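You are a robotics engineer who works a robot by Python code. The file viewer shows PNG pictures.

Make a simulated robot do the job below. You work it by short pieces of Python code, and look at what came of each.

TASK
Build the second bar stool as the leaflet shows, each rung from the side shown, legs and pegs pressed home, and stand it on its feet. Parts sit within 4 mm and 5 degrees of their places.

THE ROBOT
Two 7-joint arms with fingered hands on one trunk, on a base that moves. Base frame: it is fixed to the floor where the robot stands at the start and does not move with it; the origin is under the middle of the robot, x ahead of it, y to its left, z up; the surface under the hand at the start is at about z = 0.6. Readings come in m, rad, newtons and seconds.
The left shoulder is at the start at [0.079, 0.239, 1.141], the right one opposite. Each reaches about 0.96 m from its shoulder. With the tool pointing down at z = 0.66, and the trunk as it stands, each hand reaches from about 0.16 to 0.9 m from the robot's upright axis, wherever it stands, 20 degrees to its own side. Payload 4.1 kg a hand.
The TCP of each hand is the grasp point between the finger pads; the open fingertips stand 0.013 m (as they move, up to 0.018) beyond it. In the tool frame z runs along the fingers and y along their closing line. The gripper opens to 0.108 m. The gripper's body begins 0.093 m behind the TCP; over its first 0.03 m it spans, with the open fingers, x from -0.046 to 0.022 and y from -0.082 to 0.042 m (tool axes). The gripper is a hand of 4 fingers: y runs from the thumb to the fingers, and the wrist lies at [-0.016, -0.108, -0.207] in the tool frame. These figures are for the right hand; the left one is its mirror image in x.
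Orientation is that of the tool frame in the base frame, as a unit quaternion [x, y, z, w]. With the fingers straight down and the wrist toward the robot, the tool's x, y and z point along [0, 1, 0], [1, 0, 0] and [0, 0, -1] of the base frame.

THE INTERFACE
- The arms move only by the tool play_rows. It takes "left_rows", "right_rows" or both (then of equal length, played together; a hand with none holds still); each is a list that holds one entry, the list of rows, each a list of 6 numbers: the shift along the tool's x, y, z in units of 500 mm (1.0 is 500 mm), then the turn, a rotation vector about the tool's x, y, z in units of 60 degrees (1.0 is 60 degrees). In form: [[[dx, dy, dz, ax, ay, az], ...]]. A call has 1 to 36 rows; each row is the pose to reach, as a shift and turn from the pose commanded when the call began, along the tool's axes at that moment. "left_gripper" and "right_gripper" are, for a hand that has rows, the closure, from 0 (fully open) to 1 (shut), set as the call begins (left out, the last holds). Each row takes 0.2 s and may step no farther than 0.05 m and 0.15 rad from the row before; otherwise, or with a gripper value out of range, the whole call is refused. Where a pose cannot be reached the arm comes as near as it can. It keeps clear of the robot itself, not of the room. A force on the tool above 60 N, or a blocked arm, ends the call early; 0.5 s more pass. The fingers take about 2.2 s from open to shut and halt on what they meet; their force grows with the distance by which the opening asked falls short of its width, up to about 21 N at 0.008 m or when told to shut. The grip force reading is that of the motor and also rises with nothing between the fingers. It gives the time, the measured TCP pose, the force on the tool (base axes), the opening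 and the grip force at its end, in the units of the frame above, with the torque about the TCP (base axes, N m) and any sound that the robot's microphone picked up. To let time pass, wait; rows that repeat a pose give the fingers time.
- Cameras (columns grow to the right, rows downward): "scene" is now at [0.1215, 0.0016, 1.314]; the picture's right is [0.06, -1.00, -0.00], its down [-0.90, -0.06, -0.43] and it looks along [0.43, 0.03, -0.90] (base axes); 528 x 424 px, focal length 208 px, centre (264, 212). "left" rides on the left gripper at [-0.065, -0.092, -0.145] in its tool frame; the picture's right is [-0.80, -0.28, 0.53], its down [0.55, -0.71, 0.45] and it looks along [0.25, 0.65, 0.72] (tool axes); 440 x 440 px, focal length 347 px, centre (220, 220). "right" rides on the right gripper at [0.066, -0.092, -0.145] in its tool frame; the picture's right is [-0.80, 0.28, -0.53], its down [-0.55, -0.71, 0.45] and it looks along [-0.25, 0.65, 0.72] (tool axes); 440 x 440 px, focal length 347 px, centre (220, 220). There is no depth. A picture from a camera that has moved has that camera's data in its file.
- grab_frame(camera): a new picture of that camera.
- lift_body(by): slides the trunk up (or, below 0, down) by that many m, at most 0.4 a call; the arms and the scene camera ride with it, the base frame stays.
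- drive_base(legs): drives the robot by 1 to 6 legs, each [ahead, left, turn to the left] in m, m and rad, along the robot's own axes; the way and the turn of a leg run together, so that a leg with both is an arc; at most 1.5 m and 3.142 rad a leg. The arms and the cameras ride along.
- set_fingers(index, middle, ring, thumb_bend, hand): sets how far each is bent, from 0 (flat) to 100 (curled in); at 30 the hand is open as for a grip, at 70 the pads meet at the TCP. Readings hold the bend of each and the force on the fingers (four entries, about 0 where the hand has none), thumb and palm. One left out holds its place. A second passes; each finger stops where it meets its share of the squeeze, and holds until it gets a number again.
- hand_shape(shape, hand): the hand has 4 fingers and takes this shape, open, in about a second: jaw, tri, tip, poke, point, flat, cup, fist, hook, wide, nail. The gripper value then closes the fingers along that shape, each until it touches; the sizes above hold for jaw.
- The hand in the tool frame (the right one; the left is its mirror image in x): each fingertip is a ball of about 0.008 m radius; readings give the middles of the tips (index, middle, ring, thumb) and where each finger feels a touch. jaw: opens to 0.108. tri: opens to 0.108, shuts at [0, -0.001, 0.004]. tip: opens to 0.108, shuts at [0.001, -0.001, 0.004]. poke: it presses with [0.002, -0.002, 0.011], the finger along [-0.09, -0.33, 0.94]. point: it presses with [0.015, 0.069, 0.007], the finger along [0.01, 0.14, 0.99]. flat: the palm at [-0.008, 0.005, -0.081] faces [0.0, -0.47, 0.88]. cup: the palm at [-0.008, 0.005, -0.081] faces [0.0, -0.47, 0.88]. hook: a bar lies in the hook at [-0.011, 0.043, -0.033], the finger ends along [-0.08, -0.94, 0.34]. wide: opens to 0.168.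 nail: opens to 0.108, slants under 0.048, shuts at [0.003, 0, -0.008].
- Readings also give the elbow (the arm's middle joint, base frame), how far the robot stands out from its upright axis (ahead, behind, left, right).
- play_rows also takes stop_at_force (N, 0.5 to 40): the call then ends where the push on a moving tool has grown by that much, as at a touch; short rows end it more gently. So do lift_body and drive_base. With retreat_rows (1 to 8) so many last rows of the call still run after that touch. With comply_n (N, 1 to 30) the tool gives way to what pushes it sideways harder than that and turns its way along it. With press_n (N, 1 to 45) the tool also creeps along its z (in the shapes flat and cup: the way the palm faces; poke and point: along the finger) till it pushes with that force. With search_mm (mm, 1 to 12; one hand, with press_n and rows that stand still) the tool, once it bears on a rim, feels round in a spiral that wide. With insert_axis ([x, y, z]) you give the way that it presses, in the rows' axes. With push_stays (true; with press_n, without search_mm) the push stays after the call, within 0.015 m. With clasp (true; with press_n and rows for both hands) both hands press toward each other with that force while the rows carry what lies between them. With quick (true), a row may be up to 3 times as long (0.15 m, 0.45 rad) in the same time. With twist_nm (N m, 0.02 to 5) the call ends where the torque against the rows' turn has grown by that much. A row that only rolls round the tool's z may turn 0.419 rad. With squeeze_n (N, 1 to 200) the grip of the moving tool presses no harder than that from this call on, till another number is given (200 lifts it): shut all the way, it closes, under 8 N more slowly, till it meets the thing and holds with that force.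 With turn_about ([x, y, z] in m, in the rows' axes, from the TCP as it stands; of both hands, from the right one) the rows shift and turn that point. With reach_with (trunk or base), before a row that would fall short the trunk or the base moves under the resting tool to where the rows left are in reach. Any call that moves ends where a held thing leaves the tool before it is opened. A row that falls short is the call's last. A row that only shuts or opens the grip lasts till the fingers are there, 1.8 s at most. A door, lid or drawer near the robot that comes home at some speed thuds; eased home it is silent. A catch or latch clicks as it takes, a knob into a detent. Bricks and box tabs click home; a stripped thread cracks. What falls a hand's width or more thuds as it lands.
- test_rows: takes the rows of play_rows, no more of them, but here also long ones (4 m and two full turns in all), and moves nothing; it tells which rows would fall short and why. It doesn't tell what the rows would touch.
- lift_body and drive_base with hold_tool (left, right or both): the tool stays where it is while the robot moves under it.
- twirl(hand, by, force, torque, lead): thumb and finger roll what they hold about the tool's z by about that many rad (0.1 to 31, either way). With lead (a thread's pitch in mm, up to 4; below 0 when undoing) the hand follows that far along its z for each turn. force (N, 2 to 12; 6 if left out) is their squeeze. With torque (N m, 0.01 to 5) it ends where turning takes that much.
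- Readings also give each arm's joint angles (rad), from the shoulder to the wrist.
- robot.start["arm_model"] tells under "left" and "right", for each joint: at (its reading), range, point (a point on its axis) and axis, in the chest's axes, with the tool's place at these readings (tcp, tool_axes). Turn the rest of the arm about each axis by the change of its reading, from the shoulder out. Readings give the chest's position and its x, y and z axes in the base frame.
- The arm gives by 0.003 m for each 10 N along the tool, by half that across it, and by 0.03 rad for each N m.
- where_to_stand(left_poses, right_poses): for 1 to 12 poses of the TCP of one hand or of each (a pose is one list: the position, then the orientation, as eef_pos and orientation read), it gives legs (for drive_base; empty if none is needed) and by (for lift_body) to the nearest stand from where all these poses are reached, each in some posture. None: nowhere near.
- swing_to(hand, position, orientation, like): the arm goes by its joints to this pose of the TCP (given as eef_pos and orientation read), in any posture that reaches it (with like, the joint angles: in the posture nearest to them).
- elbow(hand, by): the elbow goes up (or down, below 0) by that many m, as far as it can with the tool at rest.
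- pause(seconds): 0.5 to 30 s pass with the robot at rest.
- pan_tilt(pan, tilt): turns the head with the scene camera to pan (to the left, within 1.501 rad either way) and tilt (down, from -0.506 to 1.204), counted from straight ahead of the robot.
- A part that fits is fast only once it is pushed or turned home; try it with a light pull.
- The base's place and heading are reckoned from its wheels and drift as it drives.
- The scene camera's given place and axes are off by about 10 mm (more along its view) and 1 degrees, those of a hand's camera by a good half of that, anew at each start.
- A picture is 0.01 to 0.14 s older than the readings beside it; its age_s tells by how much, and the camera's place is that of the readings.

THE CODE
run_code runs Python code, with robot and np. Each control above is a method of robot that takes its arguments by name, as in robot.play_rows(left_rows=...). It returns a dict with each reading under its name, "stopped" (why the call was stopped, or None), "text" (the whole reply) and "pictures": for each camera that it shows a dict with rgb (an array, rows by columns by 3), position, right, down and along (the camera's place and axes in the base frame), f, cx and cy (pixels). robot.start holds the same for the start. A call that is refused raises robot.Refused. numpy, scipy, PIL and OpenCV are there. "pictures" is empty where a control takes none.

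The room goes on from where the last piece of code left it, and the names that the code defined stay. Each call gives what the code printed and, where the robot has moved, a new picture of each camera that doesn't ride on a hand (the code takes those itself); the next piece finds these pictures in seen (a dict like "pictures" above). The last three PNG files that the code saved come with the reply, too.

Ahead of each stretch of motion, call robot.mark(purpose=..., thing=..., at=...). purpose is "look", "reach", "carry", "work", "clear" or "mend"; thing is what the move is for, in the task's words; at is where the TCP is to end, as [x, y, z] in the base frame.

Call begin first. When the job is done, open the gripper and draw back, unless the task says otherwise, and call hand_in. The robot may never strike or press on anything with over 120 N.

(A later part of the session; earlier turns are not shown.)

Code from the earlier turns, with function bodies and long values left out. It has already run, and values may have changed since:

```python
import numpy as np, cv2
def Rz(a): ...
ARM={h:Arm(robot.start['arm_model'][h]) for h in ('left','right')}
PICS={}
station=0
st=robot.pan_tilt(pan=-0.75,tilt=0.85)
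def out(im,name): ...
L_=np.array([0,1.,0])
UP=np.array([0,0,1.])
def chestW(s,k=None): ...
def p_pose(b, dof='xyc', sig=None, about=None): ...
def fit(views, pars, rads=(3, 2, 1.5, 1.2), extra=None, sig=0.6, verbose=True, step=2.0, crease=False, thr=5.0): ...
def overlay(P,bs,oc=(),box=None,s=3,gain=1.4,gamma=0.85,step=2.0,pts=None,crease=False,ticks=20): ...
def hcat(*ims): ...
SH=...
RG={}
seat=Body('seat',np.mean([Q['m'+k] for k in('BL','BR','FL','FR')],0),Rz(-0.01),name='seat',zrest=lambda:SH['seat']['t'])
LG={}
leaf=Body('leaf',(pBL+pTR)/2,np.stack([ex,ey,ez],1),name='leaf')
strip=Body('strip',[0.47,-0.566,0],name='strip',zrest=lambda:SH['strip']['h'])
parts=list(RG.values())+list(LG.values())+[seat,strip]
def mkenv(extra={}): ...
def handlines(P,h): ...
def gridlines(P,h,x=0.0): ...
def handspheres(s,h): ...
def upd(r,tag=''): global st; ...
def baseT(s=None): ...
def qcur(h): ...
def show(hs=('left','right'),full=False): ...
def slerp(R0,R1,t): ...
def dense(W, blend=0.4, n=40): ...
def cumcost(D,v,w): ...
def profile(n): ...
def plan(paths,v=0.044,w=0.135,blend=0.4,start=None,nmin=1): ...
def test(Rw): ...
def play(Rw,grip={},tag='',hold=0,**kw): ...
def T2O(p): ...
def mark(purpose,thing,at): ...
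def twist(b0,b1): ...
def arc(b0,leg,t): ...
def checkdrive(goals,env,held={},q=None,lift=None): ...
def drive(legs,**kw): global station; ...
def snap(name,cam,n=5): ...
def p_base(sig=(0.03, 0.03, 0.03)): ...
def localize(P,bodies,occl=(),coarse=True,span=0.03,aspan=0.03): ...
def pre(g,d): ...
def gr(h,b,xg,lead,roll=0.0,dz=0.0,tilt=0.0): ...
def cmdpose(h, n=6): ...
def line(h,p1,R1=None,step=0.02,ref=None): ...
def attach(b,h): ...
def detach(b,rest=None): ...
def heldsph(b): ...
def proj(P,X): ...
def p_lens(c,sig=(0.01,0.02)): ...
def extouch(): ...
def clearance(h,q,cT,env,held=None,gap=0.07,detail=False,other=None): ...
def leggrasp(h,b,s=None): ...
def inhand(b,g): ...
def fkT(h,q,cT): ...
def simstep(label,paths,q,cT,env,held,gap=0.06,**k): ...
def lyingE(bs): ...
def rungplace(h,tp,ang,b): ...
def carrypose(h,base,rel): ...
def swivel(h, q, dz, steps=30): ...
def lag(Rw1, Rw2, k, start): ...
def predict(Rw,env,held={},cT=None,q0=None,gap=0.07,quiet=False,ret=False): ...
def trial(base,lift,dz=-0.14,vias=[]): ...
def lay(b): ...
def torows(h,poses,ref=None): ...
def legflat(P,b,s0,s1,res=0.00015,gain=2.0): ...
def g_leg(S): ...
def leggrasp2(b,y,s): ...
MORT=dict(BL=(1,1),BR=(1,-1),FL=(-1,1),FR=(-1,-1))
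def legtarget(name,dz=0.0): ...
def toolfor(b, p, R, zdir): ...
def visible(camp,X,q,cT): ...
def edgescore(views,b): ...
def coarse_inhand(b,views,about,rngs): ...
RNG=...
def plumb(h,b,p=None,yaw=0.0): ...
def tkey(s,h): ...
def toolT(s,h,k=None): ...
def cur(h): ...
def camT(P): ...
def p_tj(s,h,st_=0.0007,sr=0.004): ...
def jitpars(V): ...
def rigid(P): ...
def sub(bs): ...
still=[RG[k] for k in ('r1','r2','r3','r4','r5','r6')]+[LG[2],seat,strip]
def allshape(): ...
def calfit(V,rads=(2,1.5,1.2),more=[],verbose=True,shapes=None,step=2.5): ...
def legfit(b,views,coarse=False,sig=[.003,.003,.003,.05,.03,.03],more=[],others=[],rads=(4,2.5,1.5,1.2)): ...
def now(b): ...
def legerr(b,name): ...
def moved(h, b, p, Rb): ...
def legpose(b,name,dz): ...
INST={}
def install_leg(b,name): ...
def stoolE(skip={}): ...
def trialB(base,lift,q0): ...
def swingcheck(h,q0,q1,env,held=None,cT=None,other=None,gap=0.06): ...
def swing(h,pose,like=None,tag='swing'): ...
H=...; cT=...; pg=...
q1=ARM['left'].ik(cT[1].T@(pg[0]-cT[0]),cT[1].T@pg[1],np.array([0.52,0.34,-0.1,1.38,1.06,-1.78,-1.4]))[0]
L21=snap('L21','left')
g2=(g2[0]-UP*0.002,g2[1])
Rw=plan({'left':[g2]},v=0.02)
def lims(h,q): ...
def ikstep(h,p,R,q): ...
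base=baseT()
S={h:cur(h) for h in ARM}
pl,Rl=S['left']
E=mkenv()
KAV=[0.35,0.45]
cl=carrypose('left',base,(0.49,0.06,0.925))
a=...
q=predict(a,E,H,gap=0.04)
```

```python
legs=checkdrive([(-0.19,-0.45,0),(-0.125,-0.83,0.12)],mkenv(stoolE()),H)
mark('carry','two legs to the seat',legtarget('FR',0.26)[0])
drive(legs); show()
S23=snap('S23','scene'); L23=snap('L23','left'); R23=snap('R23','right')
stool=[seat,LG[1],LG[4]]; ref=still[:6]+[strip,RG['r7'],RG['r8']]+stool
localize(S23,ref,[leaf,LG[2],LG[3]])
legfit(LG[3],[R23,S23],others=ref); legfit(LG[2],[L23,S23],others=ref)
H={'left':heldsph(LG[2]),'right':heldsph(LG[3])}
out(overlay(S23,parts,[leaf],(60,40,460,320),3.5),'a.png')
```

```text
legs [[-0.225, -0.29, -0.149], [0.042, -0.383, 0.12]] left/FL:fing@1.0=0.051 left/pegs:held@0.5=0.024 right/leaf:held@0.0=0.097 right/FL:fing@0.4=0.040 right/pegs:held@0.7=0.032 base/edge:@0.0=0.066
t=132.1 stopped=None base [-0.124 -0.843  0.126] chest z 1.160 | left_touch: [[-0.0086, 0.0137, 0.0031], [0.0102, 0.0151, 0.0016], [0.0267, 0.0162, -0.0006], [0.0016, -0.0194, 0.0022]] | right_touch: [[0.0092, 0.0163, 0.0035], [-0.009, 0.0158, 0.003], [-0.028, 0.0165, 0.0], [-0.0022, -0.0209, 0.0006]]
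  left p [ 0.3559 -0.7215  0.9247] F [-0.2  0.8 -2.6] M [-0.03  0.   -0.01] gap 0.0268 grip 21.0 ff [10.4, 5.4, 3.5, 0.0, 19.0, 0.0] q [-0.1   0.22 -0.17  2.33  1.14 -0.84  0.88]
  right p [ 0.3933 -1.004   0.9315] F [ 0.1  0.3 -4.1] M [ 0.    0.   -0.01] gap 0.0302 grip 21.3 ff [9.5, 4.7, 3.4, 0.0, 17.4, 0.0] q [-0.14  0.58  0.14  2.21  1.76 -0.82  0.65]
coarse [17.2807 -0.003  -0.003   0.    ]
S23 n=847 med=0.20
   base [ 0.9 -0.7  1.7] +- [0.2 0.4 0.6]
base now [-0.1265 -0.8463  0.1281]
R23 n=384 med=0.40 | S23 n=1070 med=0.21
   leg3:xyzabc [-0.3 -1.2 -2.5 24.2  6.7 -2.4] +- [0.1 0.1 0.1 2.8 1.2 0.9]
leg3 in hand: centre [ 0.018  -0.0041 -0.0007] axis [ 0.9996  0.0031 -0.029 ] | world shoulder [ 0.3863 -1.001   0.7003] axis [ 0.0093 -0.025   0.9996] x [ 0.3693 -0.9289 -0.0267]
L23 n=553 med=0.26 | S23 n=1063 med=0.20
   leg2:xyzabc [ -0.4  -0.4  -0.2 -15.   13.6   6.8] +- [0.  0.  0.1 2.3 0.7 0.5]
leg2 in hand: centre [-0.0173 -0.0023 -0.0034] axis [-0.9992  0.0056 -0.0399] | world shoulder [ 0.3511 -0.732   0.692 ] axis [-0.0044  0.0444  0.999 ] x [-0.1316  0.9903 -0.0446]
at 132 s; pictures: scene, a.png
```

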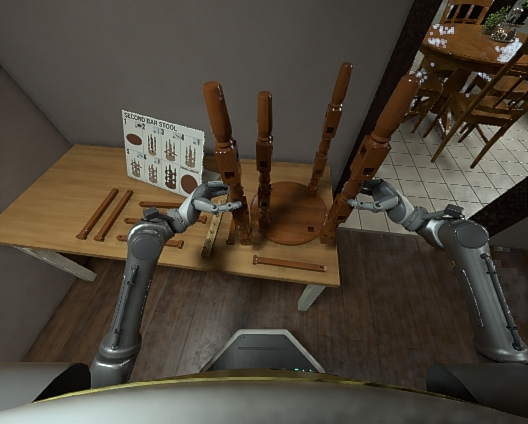

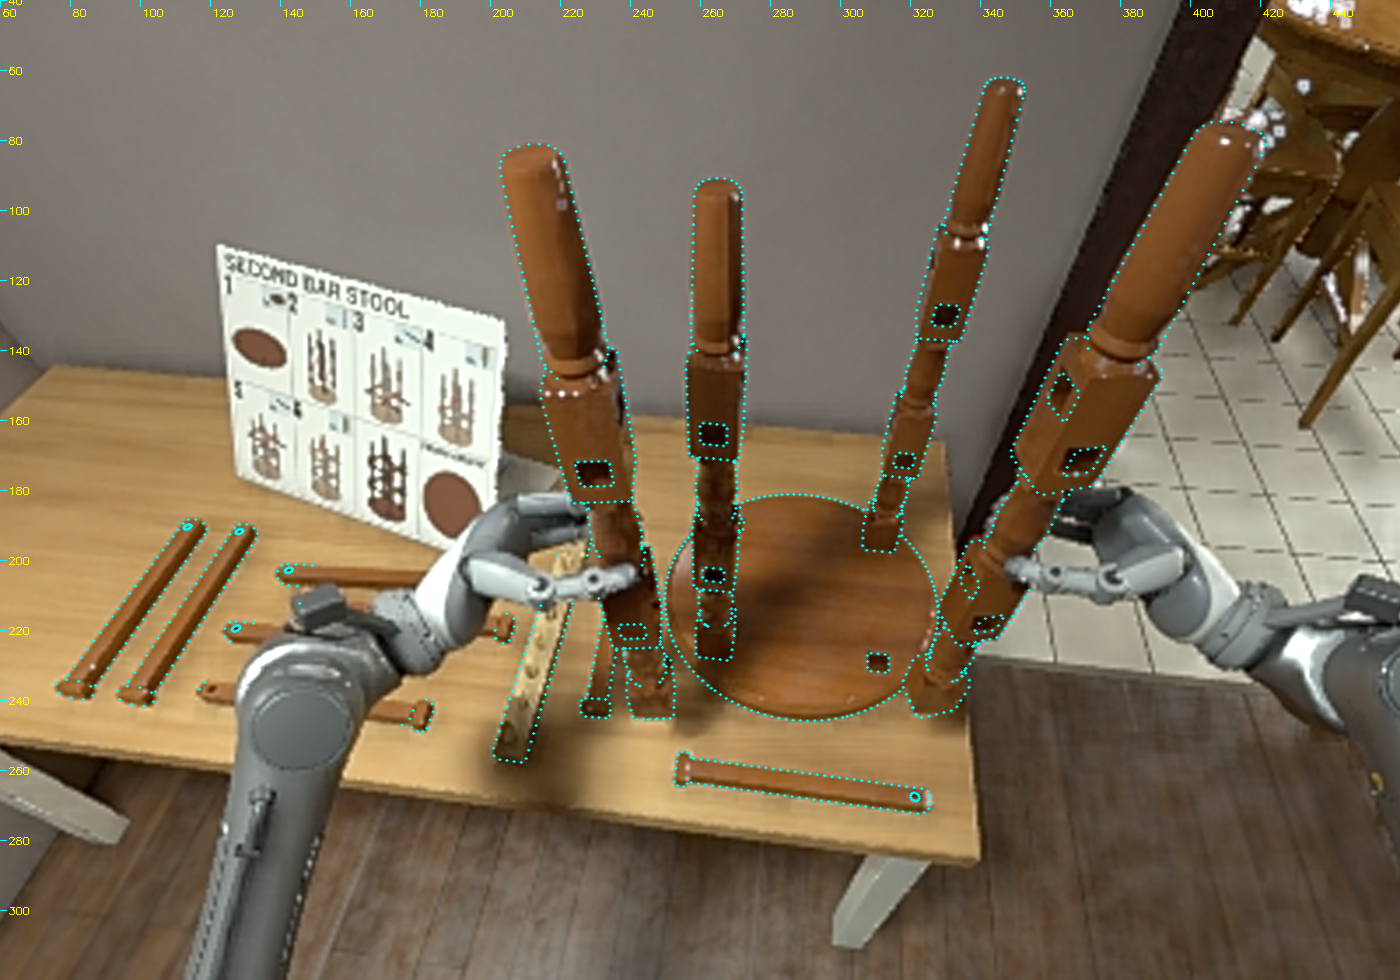

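```python
import inspect, types, time
names=[k for k,v in globals().items() if isinstance(v,types.FunctionType)]
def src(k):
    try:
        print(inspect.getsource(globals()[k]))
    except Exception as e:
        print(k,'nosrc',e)
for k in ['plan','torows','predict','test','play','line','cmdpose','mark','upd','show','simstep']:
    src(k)
```

```text
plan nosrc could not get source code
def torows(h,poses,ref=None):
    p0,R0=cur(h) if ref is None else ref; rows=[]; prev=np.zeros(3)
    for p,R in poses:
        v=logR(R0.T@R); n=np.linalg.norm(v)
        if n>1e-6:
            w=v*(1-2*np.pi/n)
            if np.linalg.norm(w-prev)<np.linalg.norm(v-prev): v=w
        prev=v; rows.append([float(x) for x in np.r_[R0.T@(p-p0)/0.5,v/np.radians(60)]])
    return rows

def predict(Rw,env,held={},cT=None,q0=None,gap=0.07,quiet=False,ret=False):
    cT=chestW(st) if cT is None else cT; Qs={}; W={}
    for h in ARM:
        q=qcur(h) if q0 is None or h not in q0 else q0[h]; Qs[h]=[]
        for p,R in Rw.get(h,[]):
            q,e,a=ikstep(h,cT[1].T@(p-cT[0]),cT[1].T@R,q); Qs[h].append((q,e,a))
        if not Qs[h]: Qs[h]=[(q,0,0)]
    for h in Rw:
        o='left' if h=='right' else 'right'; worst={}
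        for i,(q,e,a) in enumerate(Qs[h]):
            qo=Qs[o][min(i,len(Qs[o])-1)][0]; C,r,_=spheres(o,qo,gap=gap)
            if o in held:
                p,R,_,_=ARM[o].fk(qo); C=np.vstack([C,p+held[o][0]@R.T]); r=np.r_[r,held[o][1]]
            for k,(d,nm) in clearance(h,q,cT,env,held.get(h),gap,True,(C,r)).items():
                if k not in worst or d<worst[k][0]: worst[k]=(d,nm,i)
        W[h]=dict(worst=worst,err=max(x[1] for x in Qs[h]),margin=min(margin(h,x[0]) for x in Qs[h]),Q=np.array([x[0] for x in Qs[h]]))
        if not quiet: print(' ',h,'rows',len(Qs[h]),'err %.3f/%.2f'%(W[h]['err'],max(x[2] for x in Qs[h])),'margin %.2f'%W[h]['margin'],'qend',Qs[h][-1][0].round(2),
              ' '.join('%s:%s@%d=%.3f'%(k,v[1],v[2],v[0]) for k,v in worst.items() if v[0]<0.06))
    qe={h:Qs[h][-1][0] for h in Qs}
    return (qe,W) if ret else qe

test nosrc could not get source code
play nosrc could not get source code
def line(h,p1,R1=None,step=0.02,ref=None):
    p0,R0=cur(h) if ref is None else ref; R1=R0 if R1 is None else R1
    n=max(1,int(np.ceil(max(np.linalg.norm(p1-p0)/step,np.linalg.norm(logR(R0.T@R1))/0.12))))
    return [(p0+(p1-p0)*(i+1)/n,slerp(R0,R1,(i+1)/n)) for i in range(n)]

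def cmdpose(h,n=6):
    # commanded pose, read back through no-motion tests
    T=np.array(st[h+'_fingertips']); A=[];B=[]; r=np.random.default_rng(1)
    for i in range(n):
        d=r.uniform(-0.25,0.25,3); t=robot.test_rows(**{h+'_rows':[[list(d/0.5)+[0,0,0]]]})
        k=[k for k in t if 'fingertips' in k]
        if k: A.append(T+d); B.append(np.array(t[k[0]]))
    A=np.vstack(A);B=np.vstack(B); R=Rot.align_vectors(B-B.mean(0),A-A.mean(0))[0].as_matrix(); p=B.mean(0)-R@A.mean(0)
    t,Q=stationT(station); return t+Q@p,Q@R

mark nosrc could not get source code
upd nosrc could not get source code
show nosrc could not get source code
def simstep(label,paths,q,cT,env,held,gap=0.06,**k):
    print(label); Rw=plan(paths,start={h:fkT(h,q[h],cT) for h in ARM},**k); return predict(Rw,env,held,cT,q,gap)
at 132 s; pictures: none, as the robot has not moved
```

```python
import dis
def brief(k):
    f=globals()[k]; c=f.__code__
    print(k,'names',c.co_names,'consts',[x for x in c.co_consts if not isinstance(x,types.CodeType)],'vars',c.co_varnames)
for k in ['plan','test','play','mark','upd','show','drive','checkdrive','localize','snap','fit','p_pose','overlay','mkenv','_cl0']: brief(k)
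show(full=True)
print(station, baseT(), chestW(st))
print(st.keys())
print(MORT, INST)
print(seat.t, seat.R)
print(SH)
```

```text
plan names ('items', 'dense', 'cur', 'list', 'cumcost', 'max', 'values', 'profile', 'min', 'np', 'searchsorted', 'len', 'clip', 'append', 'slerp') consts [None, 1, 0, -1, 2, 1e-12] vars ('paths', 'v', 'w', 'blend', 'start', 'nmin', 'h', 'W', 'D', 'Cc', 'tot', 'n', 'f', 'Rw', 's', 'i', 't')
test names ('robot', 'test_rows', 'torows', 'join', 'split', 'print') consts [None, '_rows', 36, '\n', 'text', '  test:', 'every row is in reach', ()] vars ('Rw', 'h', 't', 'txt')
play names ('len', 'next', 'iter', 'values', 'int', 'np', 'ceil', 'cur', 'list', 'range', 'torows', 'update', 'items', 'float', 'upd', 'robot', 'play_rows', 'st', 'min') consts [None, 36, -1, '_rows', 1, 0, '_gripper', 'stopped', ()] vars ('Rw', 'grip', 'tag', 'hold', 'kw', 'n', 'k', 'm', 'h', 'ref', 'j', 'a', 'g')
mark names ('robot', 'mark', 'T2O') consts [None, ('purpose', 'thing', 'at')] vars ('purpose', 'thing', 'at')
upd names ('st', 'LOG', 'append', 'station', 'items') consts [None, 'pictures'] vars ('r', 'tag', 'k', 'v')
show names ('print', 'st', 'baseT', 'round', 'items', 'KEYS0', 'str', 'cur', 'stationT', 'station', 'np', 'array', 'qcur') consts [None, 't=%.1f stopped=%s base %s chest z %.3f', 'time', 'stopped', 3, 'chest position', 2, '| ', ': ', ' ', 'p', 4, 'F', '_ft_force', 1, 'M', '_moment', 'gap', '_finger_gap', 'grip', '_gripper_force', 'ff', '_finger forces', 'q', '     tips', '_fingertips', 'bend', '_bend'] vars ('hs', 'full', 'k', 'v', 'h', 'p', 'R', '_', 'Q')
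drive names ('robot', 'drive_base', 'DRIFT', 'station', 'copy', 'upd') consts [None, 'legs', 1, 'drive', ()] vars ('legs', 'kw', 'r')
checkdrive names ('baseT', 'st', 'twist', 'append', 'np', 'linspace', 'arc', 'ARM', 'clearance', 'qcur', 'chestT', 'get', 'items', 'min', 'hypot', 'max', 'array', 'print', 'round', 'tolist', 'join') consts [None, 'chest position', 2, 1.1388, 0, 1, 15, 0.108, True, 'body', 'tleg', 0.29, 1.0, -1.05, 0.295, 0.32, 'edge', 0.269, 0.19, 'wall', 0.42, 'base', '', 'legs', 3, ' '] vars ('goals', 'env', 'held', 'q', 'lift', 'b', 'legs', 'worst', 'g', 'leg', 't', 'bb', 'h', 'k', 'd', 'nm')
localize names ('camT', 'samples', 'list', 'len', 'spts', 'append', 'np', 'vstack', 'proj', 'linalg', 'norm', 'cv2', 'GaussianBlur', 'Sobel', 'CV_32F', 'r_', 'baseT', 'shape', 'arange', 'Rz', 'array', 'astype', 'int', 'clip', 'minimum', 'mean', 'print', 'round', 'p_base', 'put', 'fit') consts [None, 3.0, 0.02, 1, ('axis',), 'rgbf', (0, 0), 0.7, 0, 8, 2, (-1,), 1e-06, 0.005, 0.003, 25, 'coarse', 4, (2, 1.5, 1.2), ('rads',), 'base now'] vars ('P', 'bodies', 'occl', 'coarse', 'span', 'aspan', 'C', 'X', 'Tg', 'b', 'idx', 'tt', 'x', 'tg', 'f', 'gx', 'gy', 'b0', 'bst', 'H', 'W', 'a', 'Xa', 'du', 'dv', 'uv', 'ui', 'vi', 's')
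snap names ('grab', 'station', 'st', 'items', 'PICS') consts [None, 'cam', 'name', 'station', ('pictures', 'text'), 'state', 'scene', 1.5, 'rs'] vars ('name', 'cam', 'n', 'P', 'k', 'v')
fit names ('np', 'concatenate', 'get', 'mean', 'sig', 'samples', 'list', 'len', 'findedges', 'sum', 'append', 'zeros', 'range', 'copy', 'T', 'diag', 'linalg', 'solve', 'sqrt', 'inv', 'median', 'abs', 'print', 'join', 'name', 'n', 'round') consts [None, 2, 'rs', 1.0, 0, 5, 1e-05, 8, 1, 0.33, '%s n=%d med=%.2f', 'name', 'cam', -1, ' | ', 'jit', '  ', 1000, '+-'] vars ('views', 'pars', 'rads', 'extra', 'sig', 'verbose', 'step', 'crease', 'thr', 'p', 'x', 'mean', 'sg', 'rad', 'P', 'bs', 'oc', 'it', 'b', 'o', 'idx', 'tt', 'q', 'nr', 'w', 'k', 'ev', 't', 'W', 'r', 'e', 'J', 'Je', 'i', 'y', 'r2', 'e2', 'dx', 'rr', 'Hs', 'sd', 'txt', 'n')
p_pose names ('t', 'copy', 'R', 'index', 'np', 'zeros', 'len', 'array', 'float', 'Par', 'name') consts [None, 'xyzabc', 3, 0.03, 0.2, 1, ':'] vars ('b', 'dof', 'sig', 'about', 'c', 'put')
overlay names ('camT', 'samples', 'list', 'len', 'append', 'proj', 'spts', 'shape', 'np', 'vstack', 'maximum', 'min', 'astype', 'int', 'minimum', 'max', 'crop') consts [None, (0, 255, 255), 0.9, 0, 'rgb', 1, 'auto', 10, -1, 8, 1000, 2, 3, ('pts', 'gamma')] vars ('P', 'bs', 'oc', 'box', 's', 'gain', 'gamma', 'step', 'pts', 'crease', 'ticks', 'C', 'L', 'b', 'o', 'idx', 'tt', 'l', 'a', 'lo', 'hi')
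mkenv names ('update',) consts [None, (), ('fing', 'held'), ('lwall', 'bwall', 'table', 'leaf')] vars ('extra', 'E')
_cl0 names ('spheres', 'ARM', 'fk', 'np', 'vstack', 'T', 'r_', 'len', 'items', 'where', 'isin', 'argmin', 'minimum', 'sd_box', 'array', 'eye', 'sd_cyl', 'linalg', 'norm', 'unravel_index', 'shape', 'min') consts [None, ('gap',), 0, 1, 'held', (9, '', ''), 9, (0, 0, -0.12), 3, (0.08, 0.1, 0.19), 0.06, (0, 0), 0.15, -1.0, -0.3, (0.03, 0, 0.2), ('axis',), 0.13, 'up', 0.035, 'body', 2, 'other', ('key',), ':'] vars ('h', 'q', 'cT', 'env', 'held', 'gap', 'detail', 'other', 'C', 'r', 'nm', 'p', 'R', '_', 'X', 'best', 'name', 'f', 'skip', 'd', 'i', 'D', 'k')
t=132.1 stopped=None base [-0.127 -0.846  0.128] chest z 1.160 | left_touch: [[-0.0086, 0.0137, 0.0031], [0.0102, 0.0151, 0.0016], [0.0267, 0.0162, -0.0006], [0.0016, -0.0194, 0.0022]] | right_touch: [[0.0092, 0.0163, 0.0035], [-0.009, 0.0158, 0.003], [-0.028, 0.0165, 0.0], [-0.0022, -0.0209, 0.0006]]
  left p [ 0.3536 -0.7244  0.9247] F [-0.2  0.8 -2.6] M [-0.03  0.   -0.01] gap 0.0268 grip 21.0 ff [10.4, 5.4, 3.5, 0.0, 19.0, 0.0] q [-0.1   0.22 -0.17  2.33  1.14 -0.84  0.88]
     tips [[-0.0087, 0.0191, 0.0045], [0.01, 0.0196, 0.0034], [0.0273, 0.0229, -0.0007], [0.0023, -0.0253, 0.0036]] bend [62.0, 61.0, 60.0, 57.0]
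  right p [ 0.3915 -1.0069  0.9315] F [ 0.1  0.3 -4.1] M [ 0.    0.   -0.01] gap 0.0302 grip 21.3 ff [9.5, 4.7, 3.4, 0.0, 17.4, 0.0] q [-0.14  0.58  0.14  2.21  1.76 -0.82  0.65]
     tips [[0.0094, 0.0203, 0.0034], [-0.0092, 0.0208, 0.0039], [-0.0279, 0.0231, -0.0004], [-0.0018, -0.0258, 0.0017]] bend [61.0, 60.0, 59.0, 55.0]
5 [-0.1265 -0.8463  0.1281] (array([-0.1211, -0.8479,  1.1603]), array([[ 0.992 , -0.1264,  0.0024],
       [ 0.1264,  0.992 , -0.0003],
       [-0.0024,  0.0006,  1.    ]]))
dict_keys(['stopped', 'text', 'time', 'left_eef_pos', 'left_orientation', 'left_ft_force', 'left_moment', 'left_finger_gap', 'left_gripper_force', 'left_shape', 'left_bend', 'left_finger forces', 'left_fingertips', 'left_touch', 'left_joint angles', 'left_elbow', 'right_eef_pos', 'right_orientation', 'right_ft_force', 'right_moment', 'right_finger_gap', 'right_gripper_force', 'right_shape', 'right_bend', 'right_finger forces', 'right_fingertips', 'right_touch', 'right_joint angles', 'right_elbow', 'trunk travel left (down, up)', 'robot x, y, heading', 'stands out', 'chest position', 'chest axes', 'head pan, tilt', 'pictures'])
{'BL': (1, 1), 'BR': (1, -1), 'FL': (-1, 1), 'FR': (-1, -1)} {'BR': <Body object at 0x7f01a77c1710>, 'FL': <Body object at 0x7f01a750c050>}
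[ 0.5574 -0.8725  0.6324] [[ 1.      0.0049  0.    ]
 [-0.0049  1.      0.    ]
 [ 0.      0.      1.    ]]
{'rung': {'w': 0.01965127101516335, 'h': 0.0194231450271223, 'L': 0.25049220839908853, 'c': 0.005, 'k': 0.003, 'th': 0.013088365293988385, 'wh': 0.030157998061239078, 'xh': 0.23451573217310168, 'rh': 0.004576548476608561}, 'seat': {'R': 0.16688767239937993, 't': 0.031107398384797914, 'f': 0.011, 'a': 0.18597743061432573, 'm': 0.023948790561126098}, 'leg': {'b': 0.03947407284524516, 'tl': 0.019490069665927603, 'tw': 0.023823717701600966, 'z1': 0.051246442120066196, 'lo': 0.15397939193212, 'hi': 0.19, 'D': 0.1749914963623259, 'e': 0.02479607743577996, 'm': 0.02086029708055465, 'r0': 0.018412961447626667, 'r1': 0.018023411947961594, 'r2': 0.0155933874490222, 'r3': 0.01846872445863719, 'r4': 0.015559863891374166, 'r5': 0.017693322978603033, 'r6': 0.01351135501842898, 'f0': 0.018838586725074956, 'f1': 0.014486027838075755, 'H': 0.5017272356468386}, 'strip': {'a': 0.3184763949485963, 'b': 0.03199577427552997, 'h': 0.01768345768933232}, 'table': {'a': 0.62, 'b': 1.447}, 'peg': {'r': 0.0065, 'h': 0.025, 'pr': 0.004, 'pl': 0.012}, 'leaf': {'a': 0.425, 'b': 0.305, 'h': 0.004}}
at 132 s; pictures: none, as the robot has not moved
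```

```python
P=snap('S24','scene')
out(overlay(P,[seat,LG[1],LG[4],LG[2],LG[3],strip]+list(RG.values()) if isinstance(RG,dict) else [seat],box=(0,0,528,424),s=2),'a.png')
print(type(RG), type(LG), [b.name for b in parts], [b.name for b in still], ref and [b.name for b in ref])
for b in (LG[2],LG[3]):
    print(b.name,b.parent,b.t,b.R, now(b))
print(H.keys(), st['trunk travel left (down, up)'])
```

```text
<class 'dict'> <class 'dict'> ['r1', 'r2', 'r3', 'r4', 'r5', 'r6', 'r7', 'r8', 'leg1', 'leg2', 'leg3', 'leg4', 'seat', 'strip'] ['r1', 'r2', 'r3', 'r4', 'r5', 'r6', 'leg2', 'seat', 'strip'] ['r1', 'r2', 'r3', 'r4', 'r5', 'r6', 'strip', 'r7', 'r8', 'seat', 'leg1', 'leg4']
leg2 left [ 0.2325 -0.0037  0.0066] [[ 0.0399 -0.0057 -0.9992]
 [-0.0039 -1.      0.0056]
 [-0.9992  0.0037 -0.0399]] (array([ 0.3511, -0.732 ,  0.692 ]), array([[-0.1316, -0.9913, -0.0044],
       [ 0.9903, -0.1317,  0.0444],
       [-0.0446,  0.0014,  0.999 ]]))
leg3 right [-0.2319 -0.0049  0.0065] [[-0.0288  0.0044  0.9996]
 [ 0.2546  0.967   0.0031]
 [-0.9666  0.2546 -0.029 ]] (array([ 0.3863, -1.001 ,  0.7003]), array([[ 0.3693,  0.9292,  0.0093],
       [-0.9289,  0.3695, -0.025 ],
       [-0.0267,  0.0006,  0.9996]]))
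dict_keys(['left', 'right']) [-0.667, 0.273]
at 132 s; pictures: a.png
```

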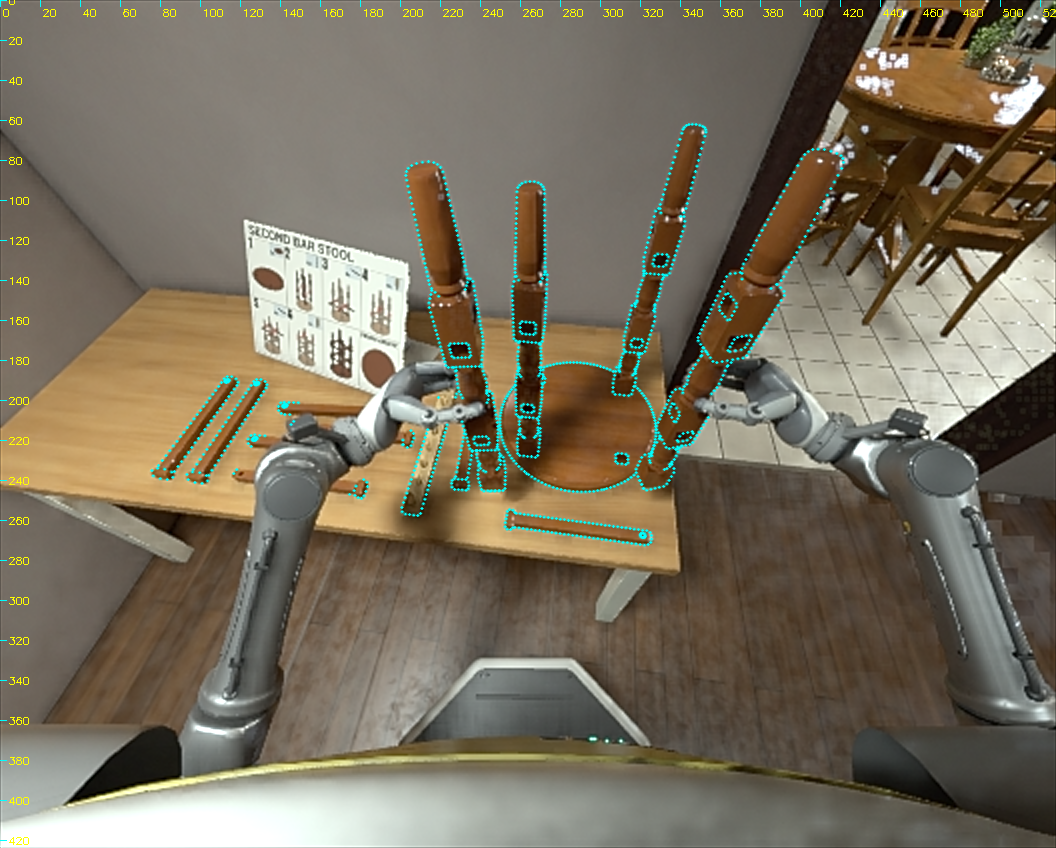

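```python
A_=SH['seat']['a']/2
gL=toolfor(LG[2],*legtarget('BL',0.033),-L_); gR=toolfor(LG[3],*legtarget('FR',0.033),L_)
print(gL,gR)
def rotabout(g,c,a,dz=0.0):
    Q=Rz(a); return c+Q@(g[0]-c)+UP*dz,Q@g[1]
E=mkenv(stoolE())
for lift in (0,-0.06,-0.12,-0.18):
    print('=== lift',lift)
    c0=chestW(st); cT=(c0[0]+UP*lift,c0[1]); q={h:qcur(h) for h in ARM}
    # hold tool while sinking
    for k in range(1,7):
        ck=(c0[0]+UP*lift*k/6,c0[1])
        for h in ARM:
            p,R=fkT(h,qcur(h),c0); q[h],_,_=ikstep(h,ck[1].T@(p-ck[0]),ck[1].T@R,q[h])
    q=simstep('to',{'left':[(np.array([0.46,-0.69,0.925]),slerp(cur('left')[1],gL[1],0.5)),(np.array([0.62,-0.70,0.915]),gL[1]),gL],'right':[gR]},q,cT,E,H)
    dl=pre(gL,-0.033); dr=pre(gR,-0.033)
    q=simstep('down',{'left':[dl],'right':[dr]},q,cT,E,H)
    q=simstep('rot',{'left':[rotabout(dl,seat.t,a) for a in np.radians([15,30,45])],'right':[rotabout(dr,seat.t,a) for a in np.radians([15,30,45])]},q,cT,mkenv(),H)
```

```text
(array([ 0.6533, -0.7827,  0.8962]), array([[ 0.0059,  0.9999, -0.0086],
       [ 0.0398, -0.0088, -0.9992],
       [-0.9992,  0.0056, -0.0399]])) (array([ 0.4681, -0.9659,  0.8956]), array([[ 0.0046,  0.9658,  0.2593],
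       [ 0.0288, -0.2593,  0.9654],
       [ 0.9996,  0.0031, -0.029 ]]))
=== lift 0
to
  left rows 10 err 0.000/0.00 margin 0.23 qend [ 0.74  0.14 -0.12  1.12  1.57 -0.83  0.32] FL:held@2=0.033
  right rows 10 err 0.000/0.00 margin 0.29 qend [-0.09  0.27 -0.03  2.18  0.95 -0.61  0.99] 
down
  left rows 3 err 0.000/0.00 margin 0.52 qend [ 0.75  0.11 -0.08  1.    1.63 -0.85  0.18] 
  right rows 3 err 0.000/0.00 margin 0.35 qend [-0.11  0.3  -0.07  2.11  1.04 -0.53  0.89] 
rot
  left rows 8 err 0.000/0.00 margin 0.06 qend [ 0.14 -0.34 -0.12  1.72  0.12 -0.38  1.11] body:elb@7=-0.043
  right rows 8 err 0.000/0.00 margin 0.43 qend [ 0.57  0.59 -0.05  1.05  2.11 -1.4   0.07] 
=== lift -0.06
to
  left rows 10 err 0.000/0.00 margin 0.12 qend [ 0.75  0.16 -0.13  1.27  1.45 -0.83  0.54] FL:held@2=0.033
  right rows 10 err 0.000/0.00 margin 0.18 qend [-0.04  0.31 -0.03  2.29  0.81 -0.7   1.21] 
down
  left rows 3 err 0.000/0.00 margin 0.54 qend [ 0.74  0.14 -0.11  1.19  1.5  -0.84  0.42] 
  right rows 3 err 0.000/0.00 margin 0.24 qend [-0.07  0.32 -0.06  2.23  0.87 -0.62  1.13] 
rot
  left rows 8 err 0.000/0.00 margin 0.09 qend [ 0.18 -0.31 -0.18  1.81 -0.05 -0.5   1.33] body:elb@7=-0.031
  right rows 8 err 0.000/0.00 margin 0.31 qend [ 0.56  0.66 -0.06  1.23  2.14 -1.33  0.21] 
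=== lift -0.12
to
  left rows 10 err 0.000/0.00 margin 0.05 qend [ 0.86  0.41 -0.48  1.38  1.63 -0.57  0.76] FL:held@2=0.033
  right rows 10 err 0.000/0.00 margin 0.10 qend [ 0.04  0.37 -0.03  2.37  0.71 -0.79  1.42] 
down
  left rows 3 err 0.000/0.00 margin 0.78 qend [ 0.83  0.38 -0.45  1.33  1.69 -0.59  0.64] 
  right rows 3 err 0.000/0.00 margin 0.15 qend [-0.01  0.36 -0.05  2.33  0.74 -0.71  1.34] 
rot
  left rows 8 err 0.000/0.00 margin 0.24 qend [ 0.27 -0.16 -0.31  1.88 -0.24 -0.64  1.68] body:elb@7=0.008
  right rows 8 err 0.000/0.00 margin 0.22 qend [ 0.57  0.71 -0.05  1.35  2.16 -1.29  0.35] 
=== lift -0.18
to
  left rows 10 err 0.000/0.00 margin 0.05 qend [ 1.25  0.74 -1.37  1.41  0.85  0.24  2.13] FL:held@2=0.033
  right rows 10 err 0.000/0.00 margin 0.04 qend [ 0.14  0.46 -0.03  2.44  0.64 -0.88  1.62] 
down
  left rows 3 err 0.000/0.00 margin 0.88 qend [ 1.2   0.71 -1.38  1.37  0.84  0.28  2.1 ] 
  right rows 3 err 0.000/0.00 margin 0.08 qend [ 0.08  0.44 -0.05  2.4   0.65 -0.8   1.55] 
rot
  left rows 8 err 0.000/0.00 margin 0.46 qend [ 0.41  0.06 -0.45  1.95 -0.32 -0.82  2.02] 
  right rows 8 err 0.000/0.00 margin 0.14 qend [ 0.61  0.77 -0.04  1.44  2.17 -1.25  0.47]
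at 132 s; pictures: none, as the robot has not moved
```

```python
PR=snap('R24','right'); PL=snap('L24','left')
mt=[legtarget(n)[0] for n in ('BL','FR')]
for P in (PR,PL,PICS['S24']):
    C=camT(P); print(P['cam'],[proj(C,m) for m in mt], C['position'] if isinstance(C,dict) else C)
out(hcat(overlay(PR,[seat,LG[1],LG[4],LG[3]],box=(0,0,440,440),s=1.5),overlay(PL,[seat,LG[1],LG[4],LG[2]],box=(0,0,440,440),s=1.5)),'a.png')
pathL=[(np.array([0.46,-0.68,0.925]),slerp(cur('left')[1],gL[1],0.5)),(np.array([0.62,-0.69,0.915]),gL[1]),gL]
Rw=plan({'left':pathL,'right':[gR]})
t=robot.test_rows(left_rows=[torows('left',Rw['left'])],right_rows=[torows('right',Rw['right'])]); print({k:v for k,v in t.items() if k!='pictures'})
```

```text
right [array([[349.3199, 272.2389]]), array([[476.0176, 390.2513]])] [ 0.3175 -1.1634  0.9996]
left [array([[ 36.682 , 245.7339]]), array([[130.0214, 401.0789]])] [ 0.2414 -0.5873  0.9971]
scene [array([[269.8228, 189.9888]]), array([[310.9055, 229.3624]])] [ 0.0146 -0.8342  1.3362]
{'stopped': None, 'text': 'every row is in reach\nleft fingertips at the last pose, as now bent (base frame): [[0.942, -0.426, 0.906], [0.943, -0.425, 0.887], [0.944, -0.418, 0.87], [0.902, -0.443, 0.894]]\nright fingertips at the last pose, as now bent (base frame): [[0.854, -0.667, 0.905], [0.855, -0.667, 0.887], [0.858, -0.671, 0.868], [0.809, -0.677, 0.894]]', 'every row is in reach': '', 'left fingertips at the last pose, as now bent (base frame)': [[0.942, -0.426, 0.906], [0.943, -0.425, 0.887], [0.944, -0.418, 0.87], [0.902, -0.443, 0.894]], 'right fingertips at the last pose, as now bent (base frame)': [[0.854, -0.667, 0.905], [0.855, -0.667, 0.887], [0.858, -0.671, 0.868], [0.809, -0.677, 0.894]]}
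at 132 s; pictures: scene, a.png
```

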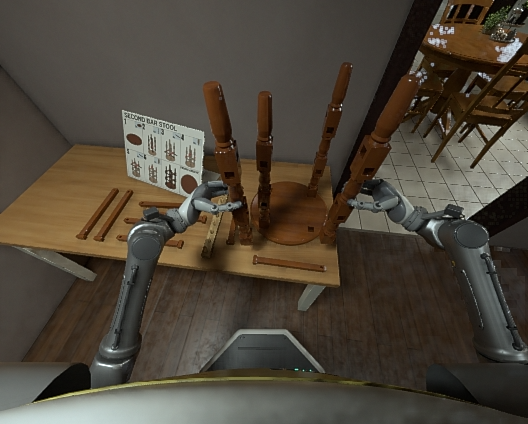

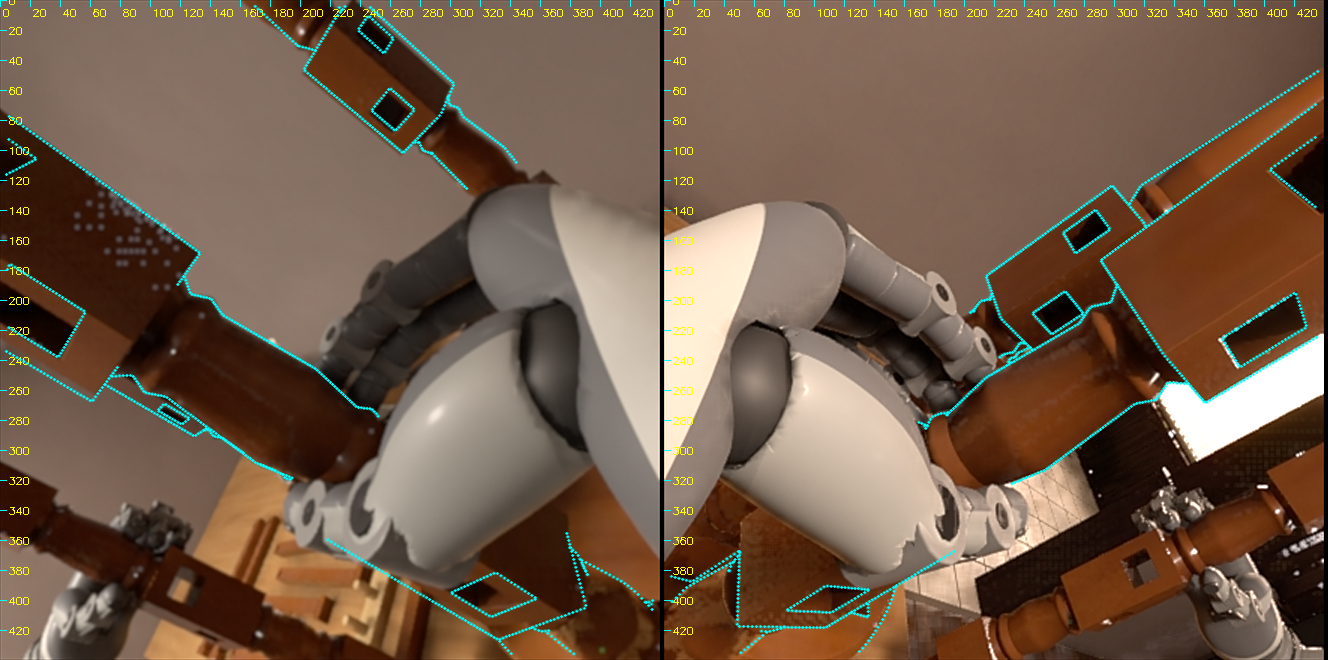

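```python
predict(Rw,E,H)
mark('carry','last two legs over their mortises',gL[0])
play(Rw,tag='legs over BL, FR',stop_at_force=None) if False else play(Rw,tag='legs over BL, FR')
show()
S25=snap('S25','scene'); L25=snap('L25','left'); R25=snap('R25','right')
out(overlay(S25,[seat,LG[1],LG[4],LG[2],LG[3]],box=(200,50,400,270),s=4),'a.png')
out(hcat(overlay(R25,[seat,LG[1],LG[4],LG[3],LG[2]],box=(0,0,440,440),s=1.5),overlay(L25,[seat,LG[1],LG[4],LG[2],LG[3]],box=(0,0,440,440),s=1.5)),'b.png')
```

```text
left rows 11 err 0.000/0.00 margin 0.23 qend [ 0.74  0.14 -0.12  1.12  1.57 -0.83  0.32] FL:held@2=0.039
  right rows 11 err 0.000/0.00 margin 0.30 qend [-0.09  0.27 -0.03  2.18  0.96 -0.61  0.99] 
t=135.5 stopped=None base [-0.126 -0.846  0.128] chest z 1.161 | left_touch: [[-0.009, 0.0141, 0.0033], [0.0101, 0.0154, 0.0031], [0.0269, 0.0168, 0.0009], [0.0022, -0.0187, 0.0013]] | right_touch: [[0.0094, 0.015, 0.0037], [-0.0089, 0.015, 0.0025], [-0.0271, 0.017, 0.0001], [-0.0019, -0.0216, 0.0008]] | left joints allow a turn about the tool's z of: [0.524, -1.571] | right joints allow a turn about the tool's z of: [2.094, -0.175]
  left p [ 0.6543 -0.7811  0.8958] F [ 0.5 -0.2 -2.3] M [0.03 0.01 0.  ] gap 0.027 grip 20.6 ff [10.1, 5.0, 3.1, 0.0, 18.1, 0.1] q [ 0.73  0.17 -0.17  1.15  1.61 -0.8   0.34]
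  right p [ 0.4712 -0.9683  0.8968] F [-0.8  0.4 -3.4] M [ 0.01 -0.05  0.02] gap 0.0302 grip 21.1 ff [9.3, 5.0, 3.5, 0.0, 17.4, 0.1] q [-0.09  0.27 -0.03  2.19  0.95 -0.62  0.99]
at 136 s; pictures: scene, a.png, b.png
```

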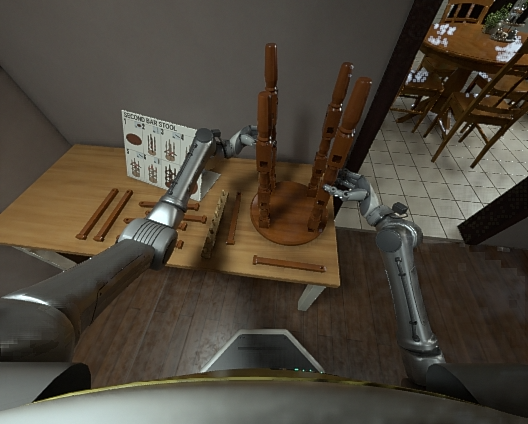

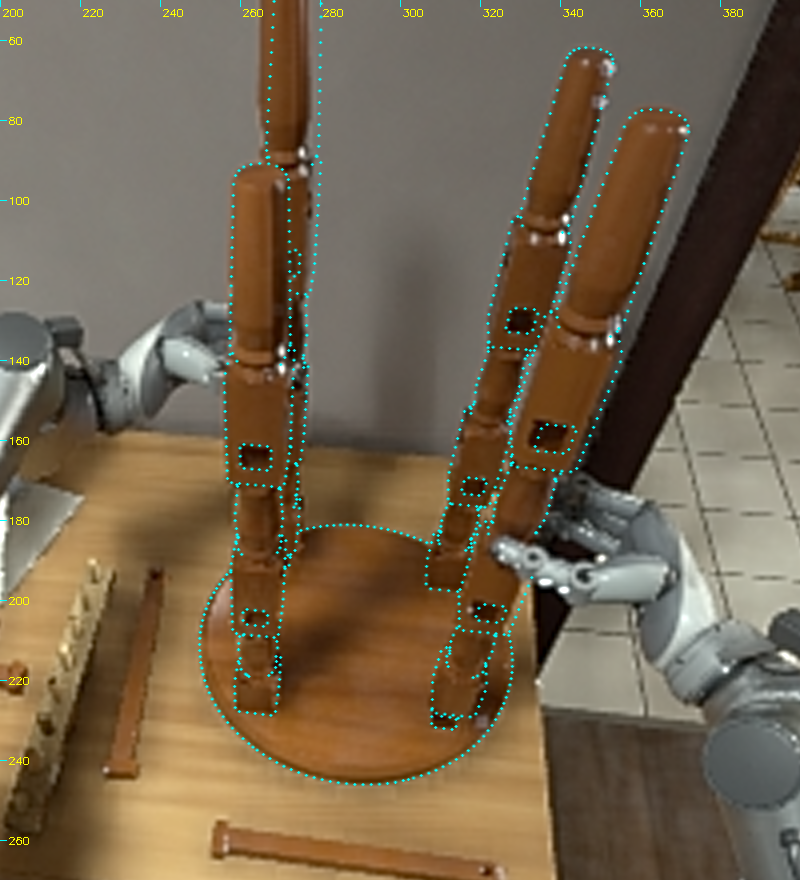

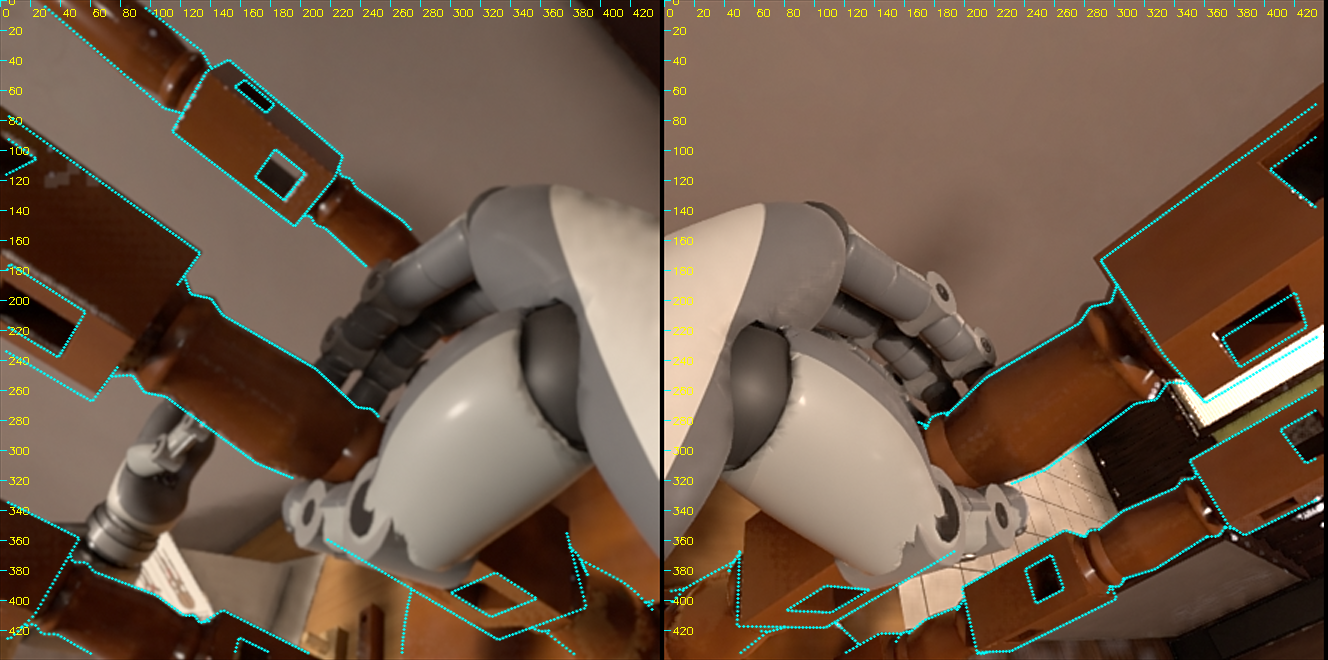

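```python
coarse_inhand(LG[2],[S25,L25],[0,0,0.25],RNG)
allL=list(LG.values())
V=[(S25,[seat,LG[1],LG[4],LG[2],LG[3]],[leaf]),(L25,[LG[2],LG[4]],[LG[1],LG[3]]),(R25,[LG[3],LG[4],LG[1]],[LG[2]])]
sg=[.003,.003,.003,.05,.03,.03]
fit(V,[p_pose(LG[2],'xyzabc',sig=sg,about=[0,0,0.25]),p_pose(LG[3],'xyzabc',sig=sg,about=[0,0,0.25]),p_pose(seat,'xyc',sig=[.001,.001,.005])]+jitpars(V),rads=(4,2.5,1.5,1.2))
legerr(LG[2],'BL'); legerr(LG[3],'FR')
out(overlay(S25,[seat,LG[1],LG[4],LG[2],LG[3]],box=(230,30,390,260),s=4),'a.png')
out(hcat(overlay(R25,[LG[1],LG[4],LG[3]],[LG[2]],box=(0,0,440,440),s=1.5),overlay(L25,[LG[1],LG[4],LG[2],LG[3]],box=(0,0,440,440),s=1.5)),'b.png')
```

```text
coarse [  1.   0.  -1. -10. -25.   0.] 4.1
S25 n=750 med=0.24 | L25 n=963 med=0.19 | R25 n=837 med=0.27
   leg2:xyzabc [-0.1  0.4  0.2 25.  -2.2 -2. ] +- [0.  0.  0.1 1.9 0.6 0.5]
   leg3:xyzabc [-0.3  0.5 -0.2  1.6  2.6  5.1] +- [0.1 0.1 0.1 2.4 1.  0.8]
   seat:xyc [ 0.4 -0.  -1.8] +- [0.4 0.4 1.3]
  leg2 vs BL: tip offset mm [-1.4 -4.5] shoulder height mm 31.7 tilt mrad [ 6. 27.] yaw mrad -11
  leg3 vs FR: tip offset mm [ 1.  -0.9] shoulder height mm 34.4 tilt mrad [ 8. -4.] yaw mrad -2
at 136 s; pictures: a.png, b.png
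```

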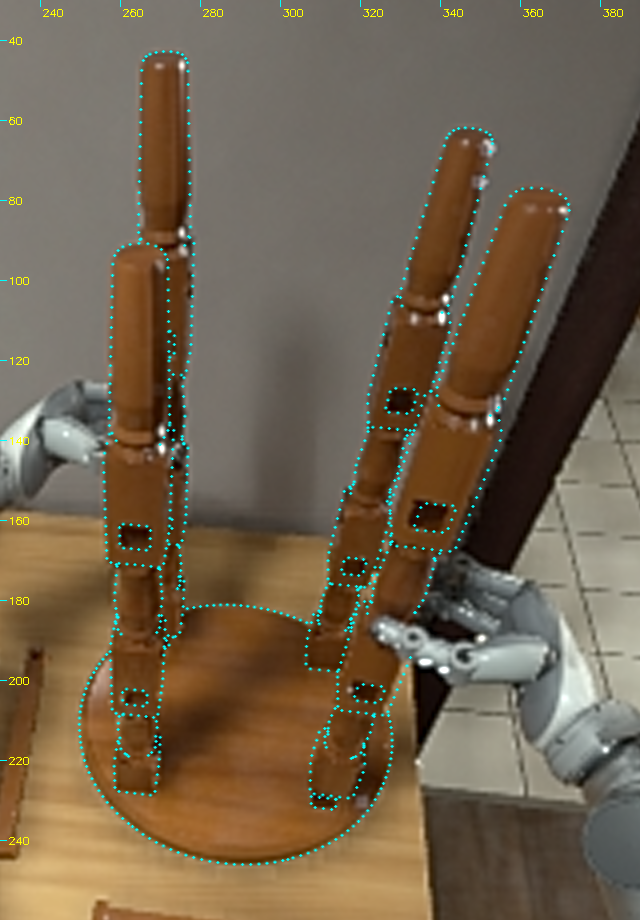

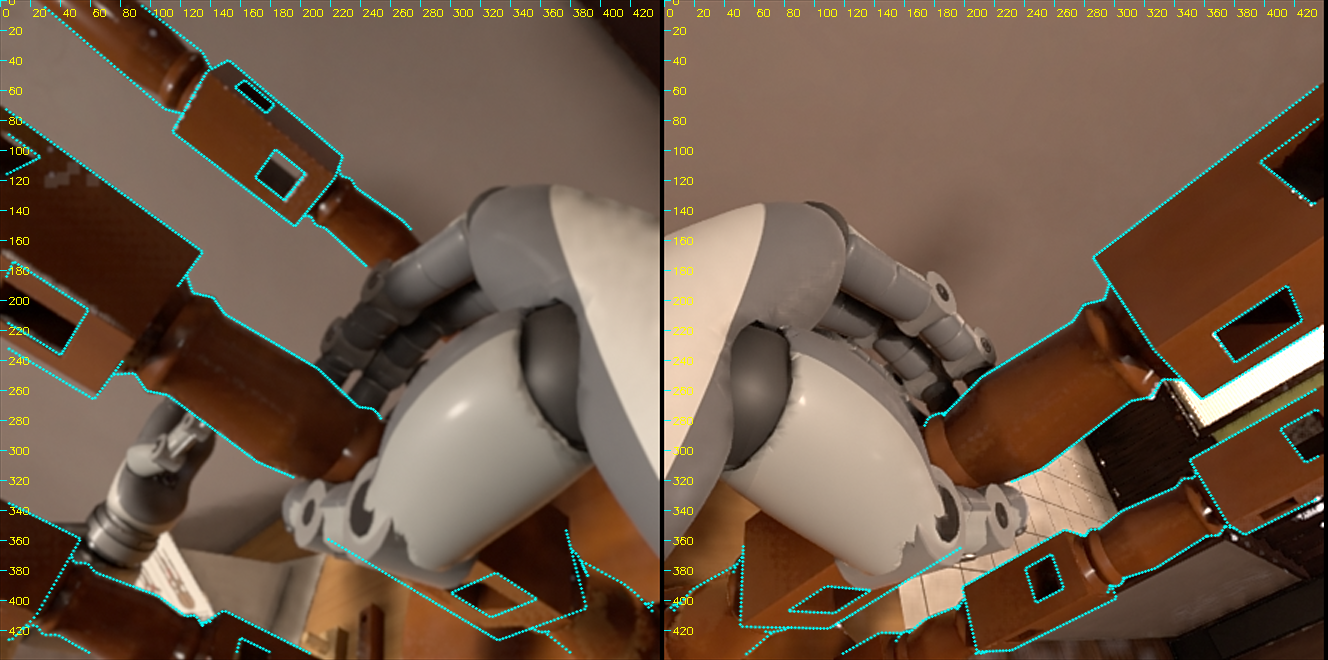

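```python
def legrows(h,b,name):
    dzs=[0.027,0.023,0.0225,0.019,0.015,0.011,0.007,0.003,0.0,-0.003,-0.006,-0.009,-0.012]
    return [moved(h,b,*legpose(b,name,dz)) for dz in dzs]
rw=legrows('left',LG[2],'BL')
mark('work','leg pressed home in its mortise',rw[8][0])
play({'left':rw},tag='press BL',stop_at_force=20)
show(('left',)); legerr(LG[2],'BL'); print(cmdpose('left')[0])
```

```text
t=138.7 stopped=None base [-0.127 -0.846  0.128] chest z 1.160 | left_touch: [[-0.0092, 0.0146, 0.0016], [0.0112, 0.015, 0.0034], [0.0275, 0.0168, 0.0001], [0.0021, -0.0188, 0.0007]] | right_touch: [[0.0105, 0.0148, 0.002], [-0.0095, 0.0154, 0.0017], [-0.0285, 0.0165, 0.0003], [-0.0023, -0.0208, 0.0011]] | left joints allow a turn about the tool's z of: [0.349, -1.571] | heard: snap
  left p [ 0.6531 -0.7864  0.8594] F [-2.8 -0.8 12.3] M [0.04 0.04 0.04] gap 0.0268 grip 21.6 ff [8.8, 6.1, 3.6, 0.0, 19.1, 0.0] q [ 0.74  0.14 -0.14  1.04  1.64 -0.8   0.19]
  leg2 vs BL: tip offset mm [ 1.9 -3.8] shoulder height mm -4.5 tilt mrad [-10.   3.] yaw mrad -2
[ 0.6527 -0.7854  0.8527]
at 139 s; pictures: scene
```

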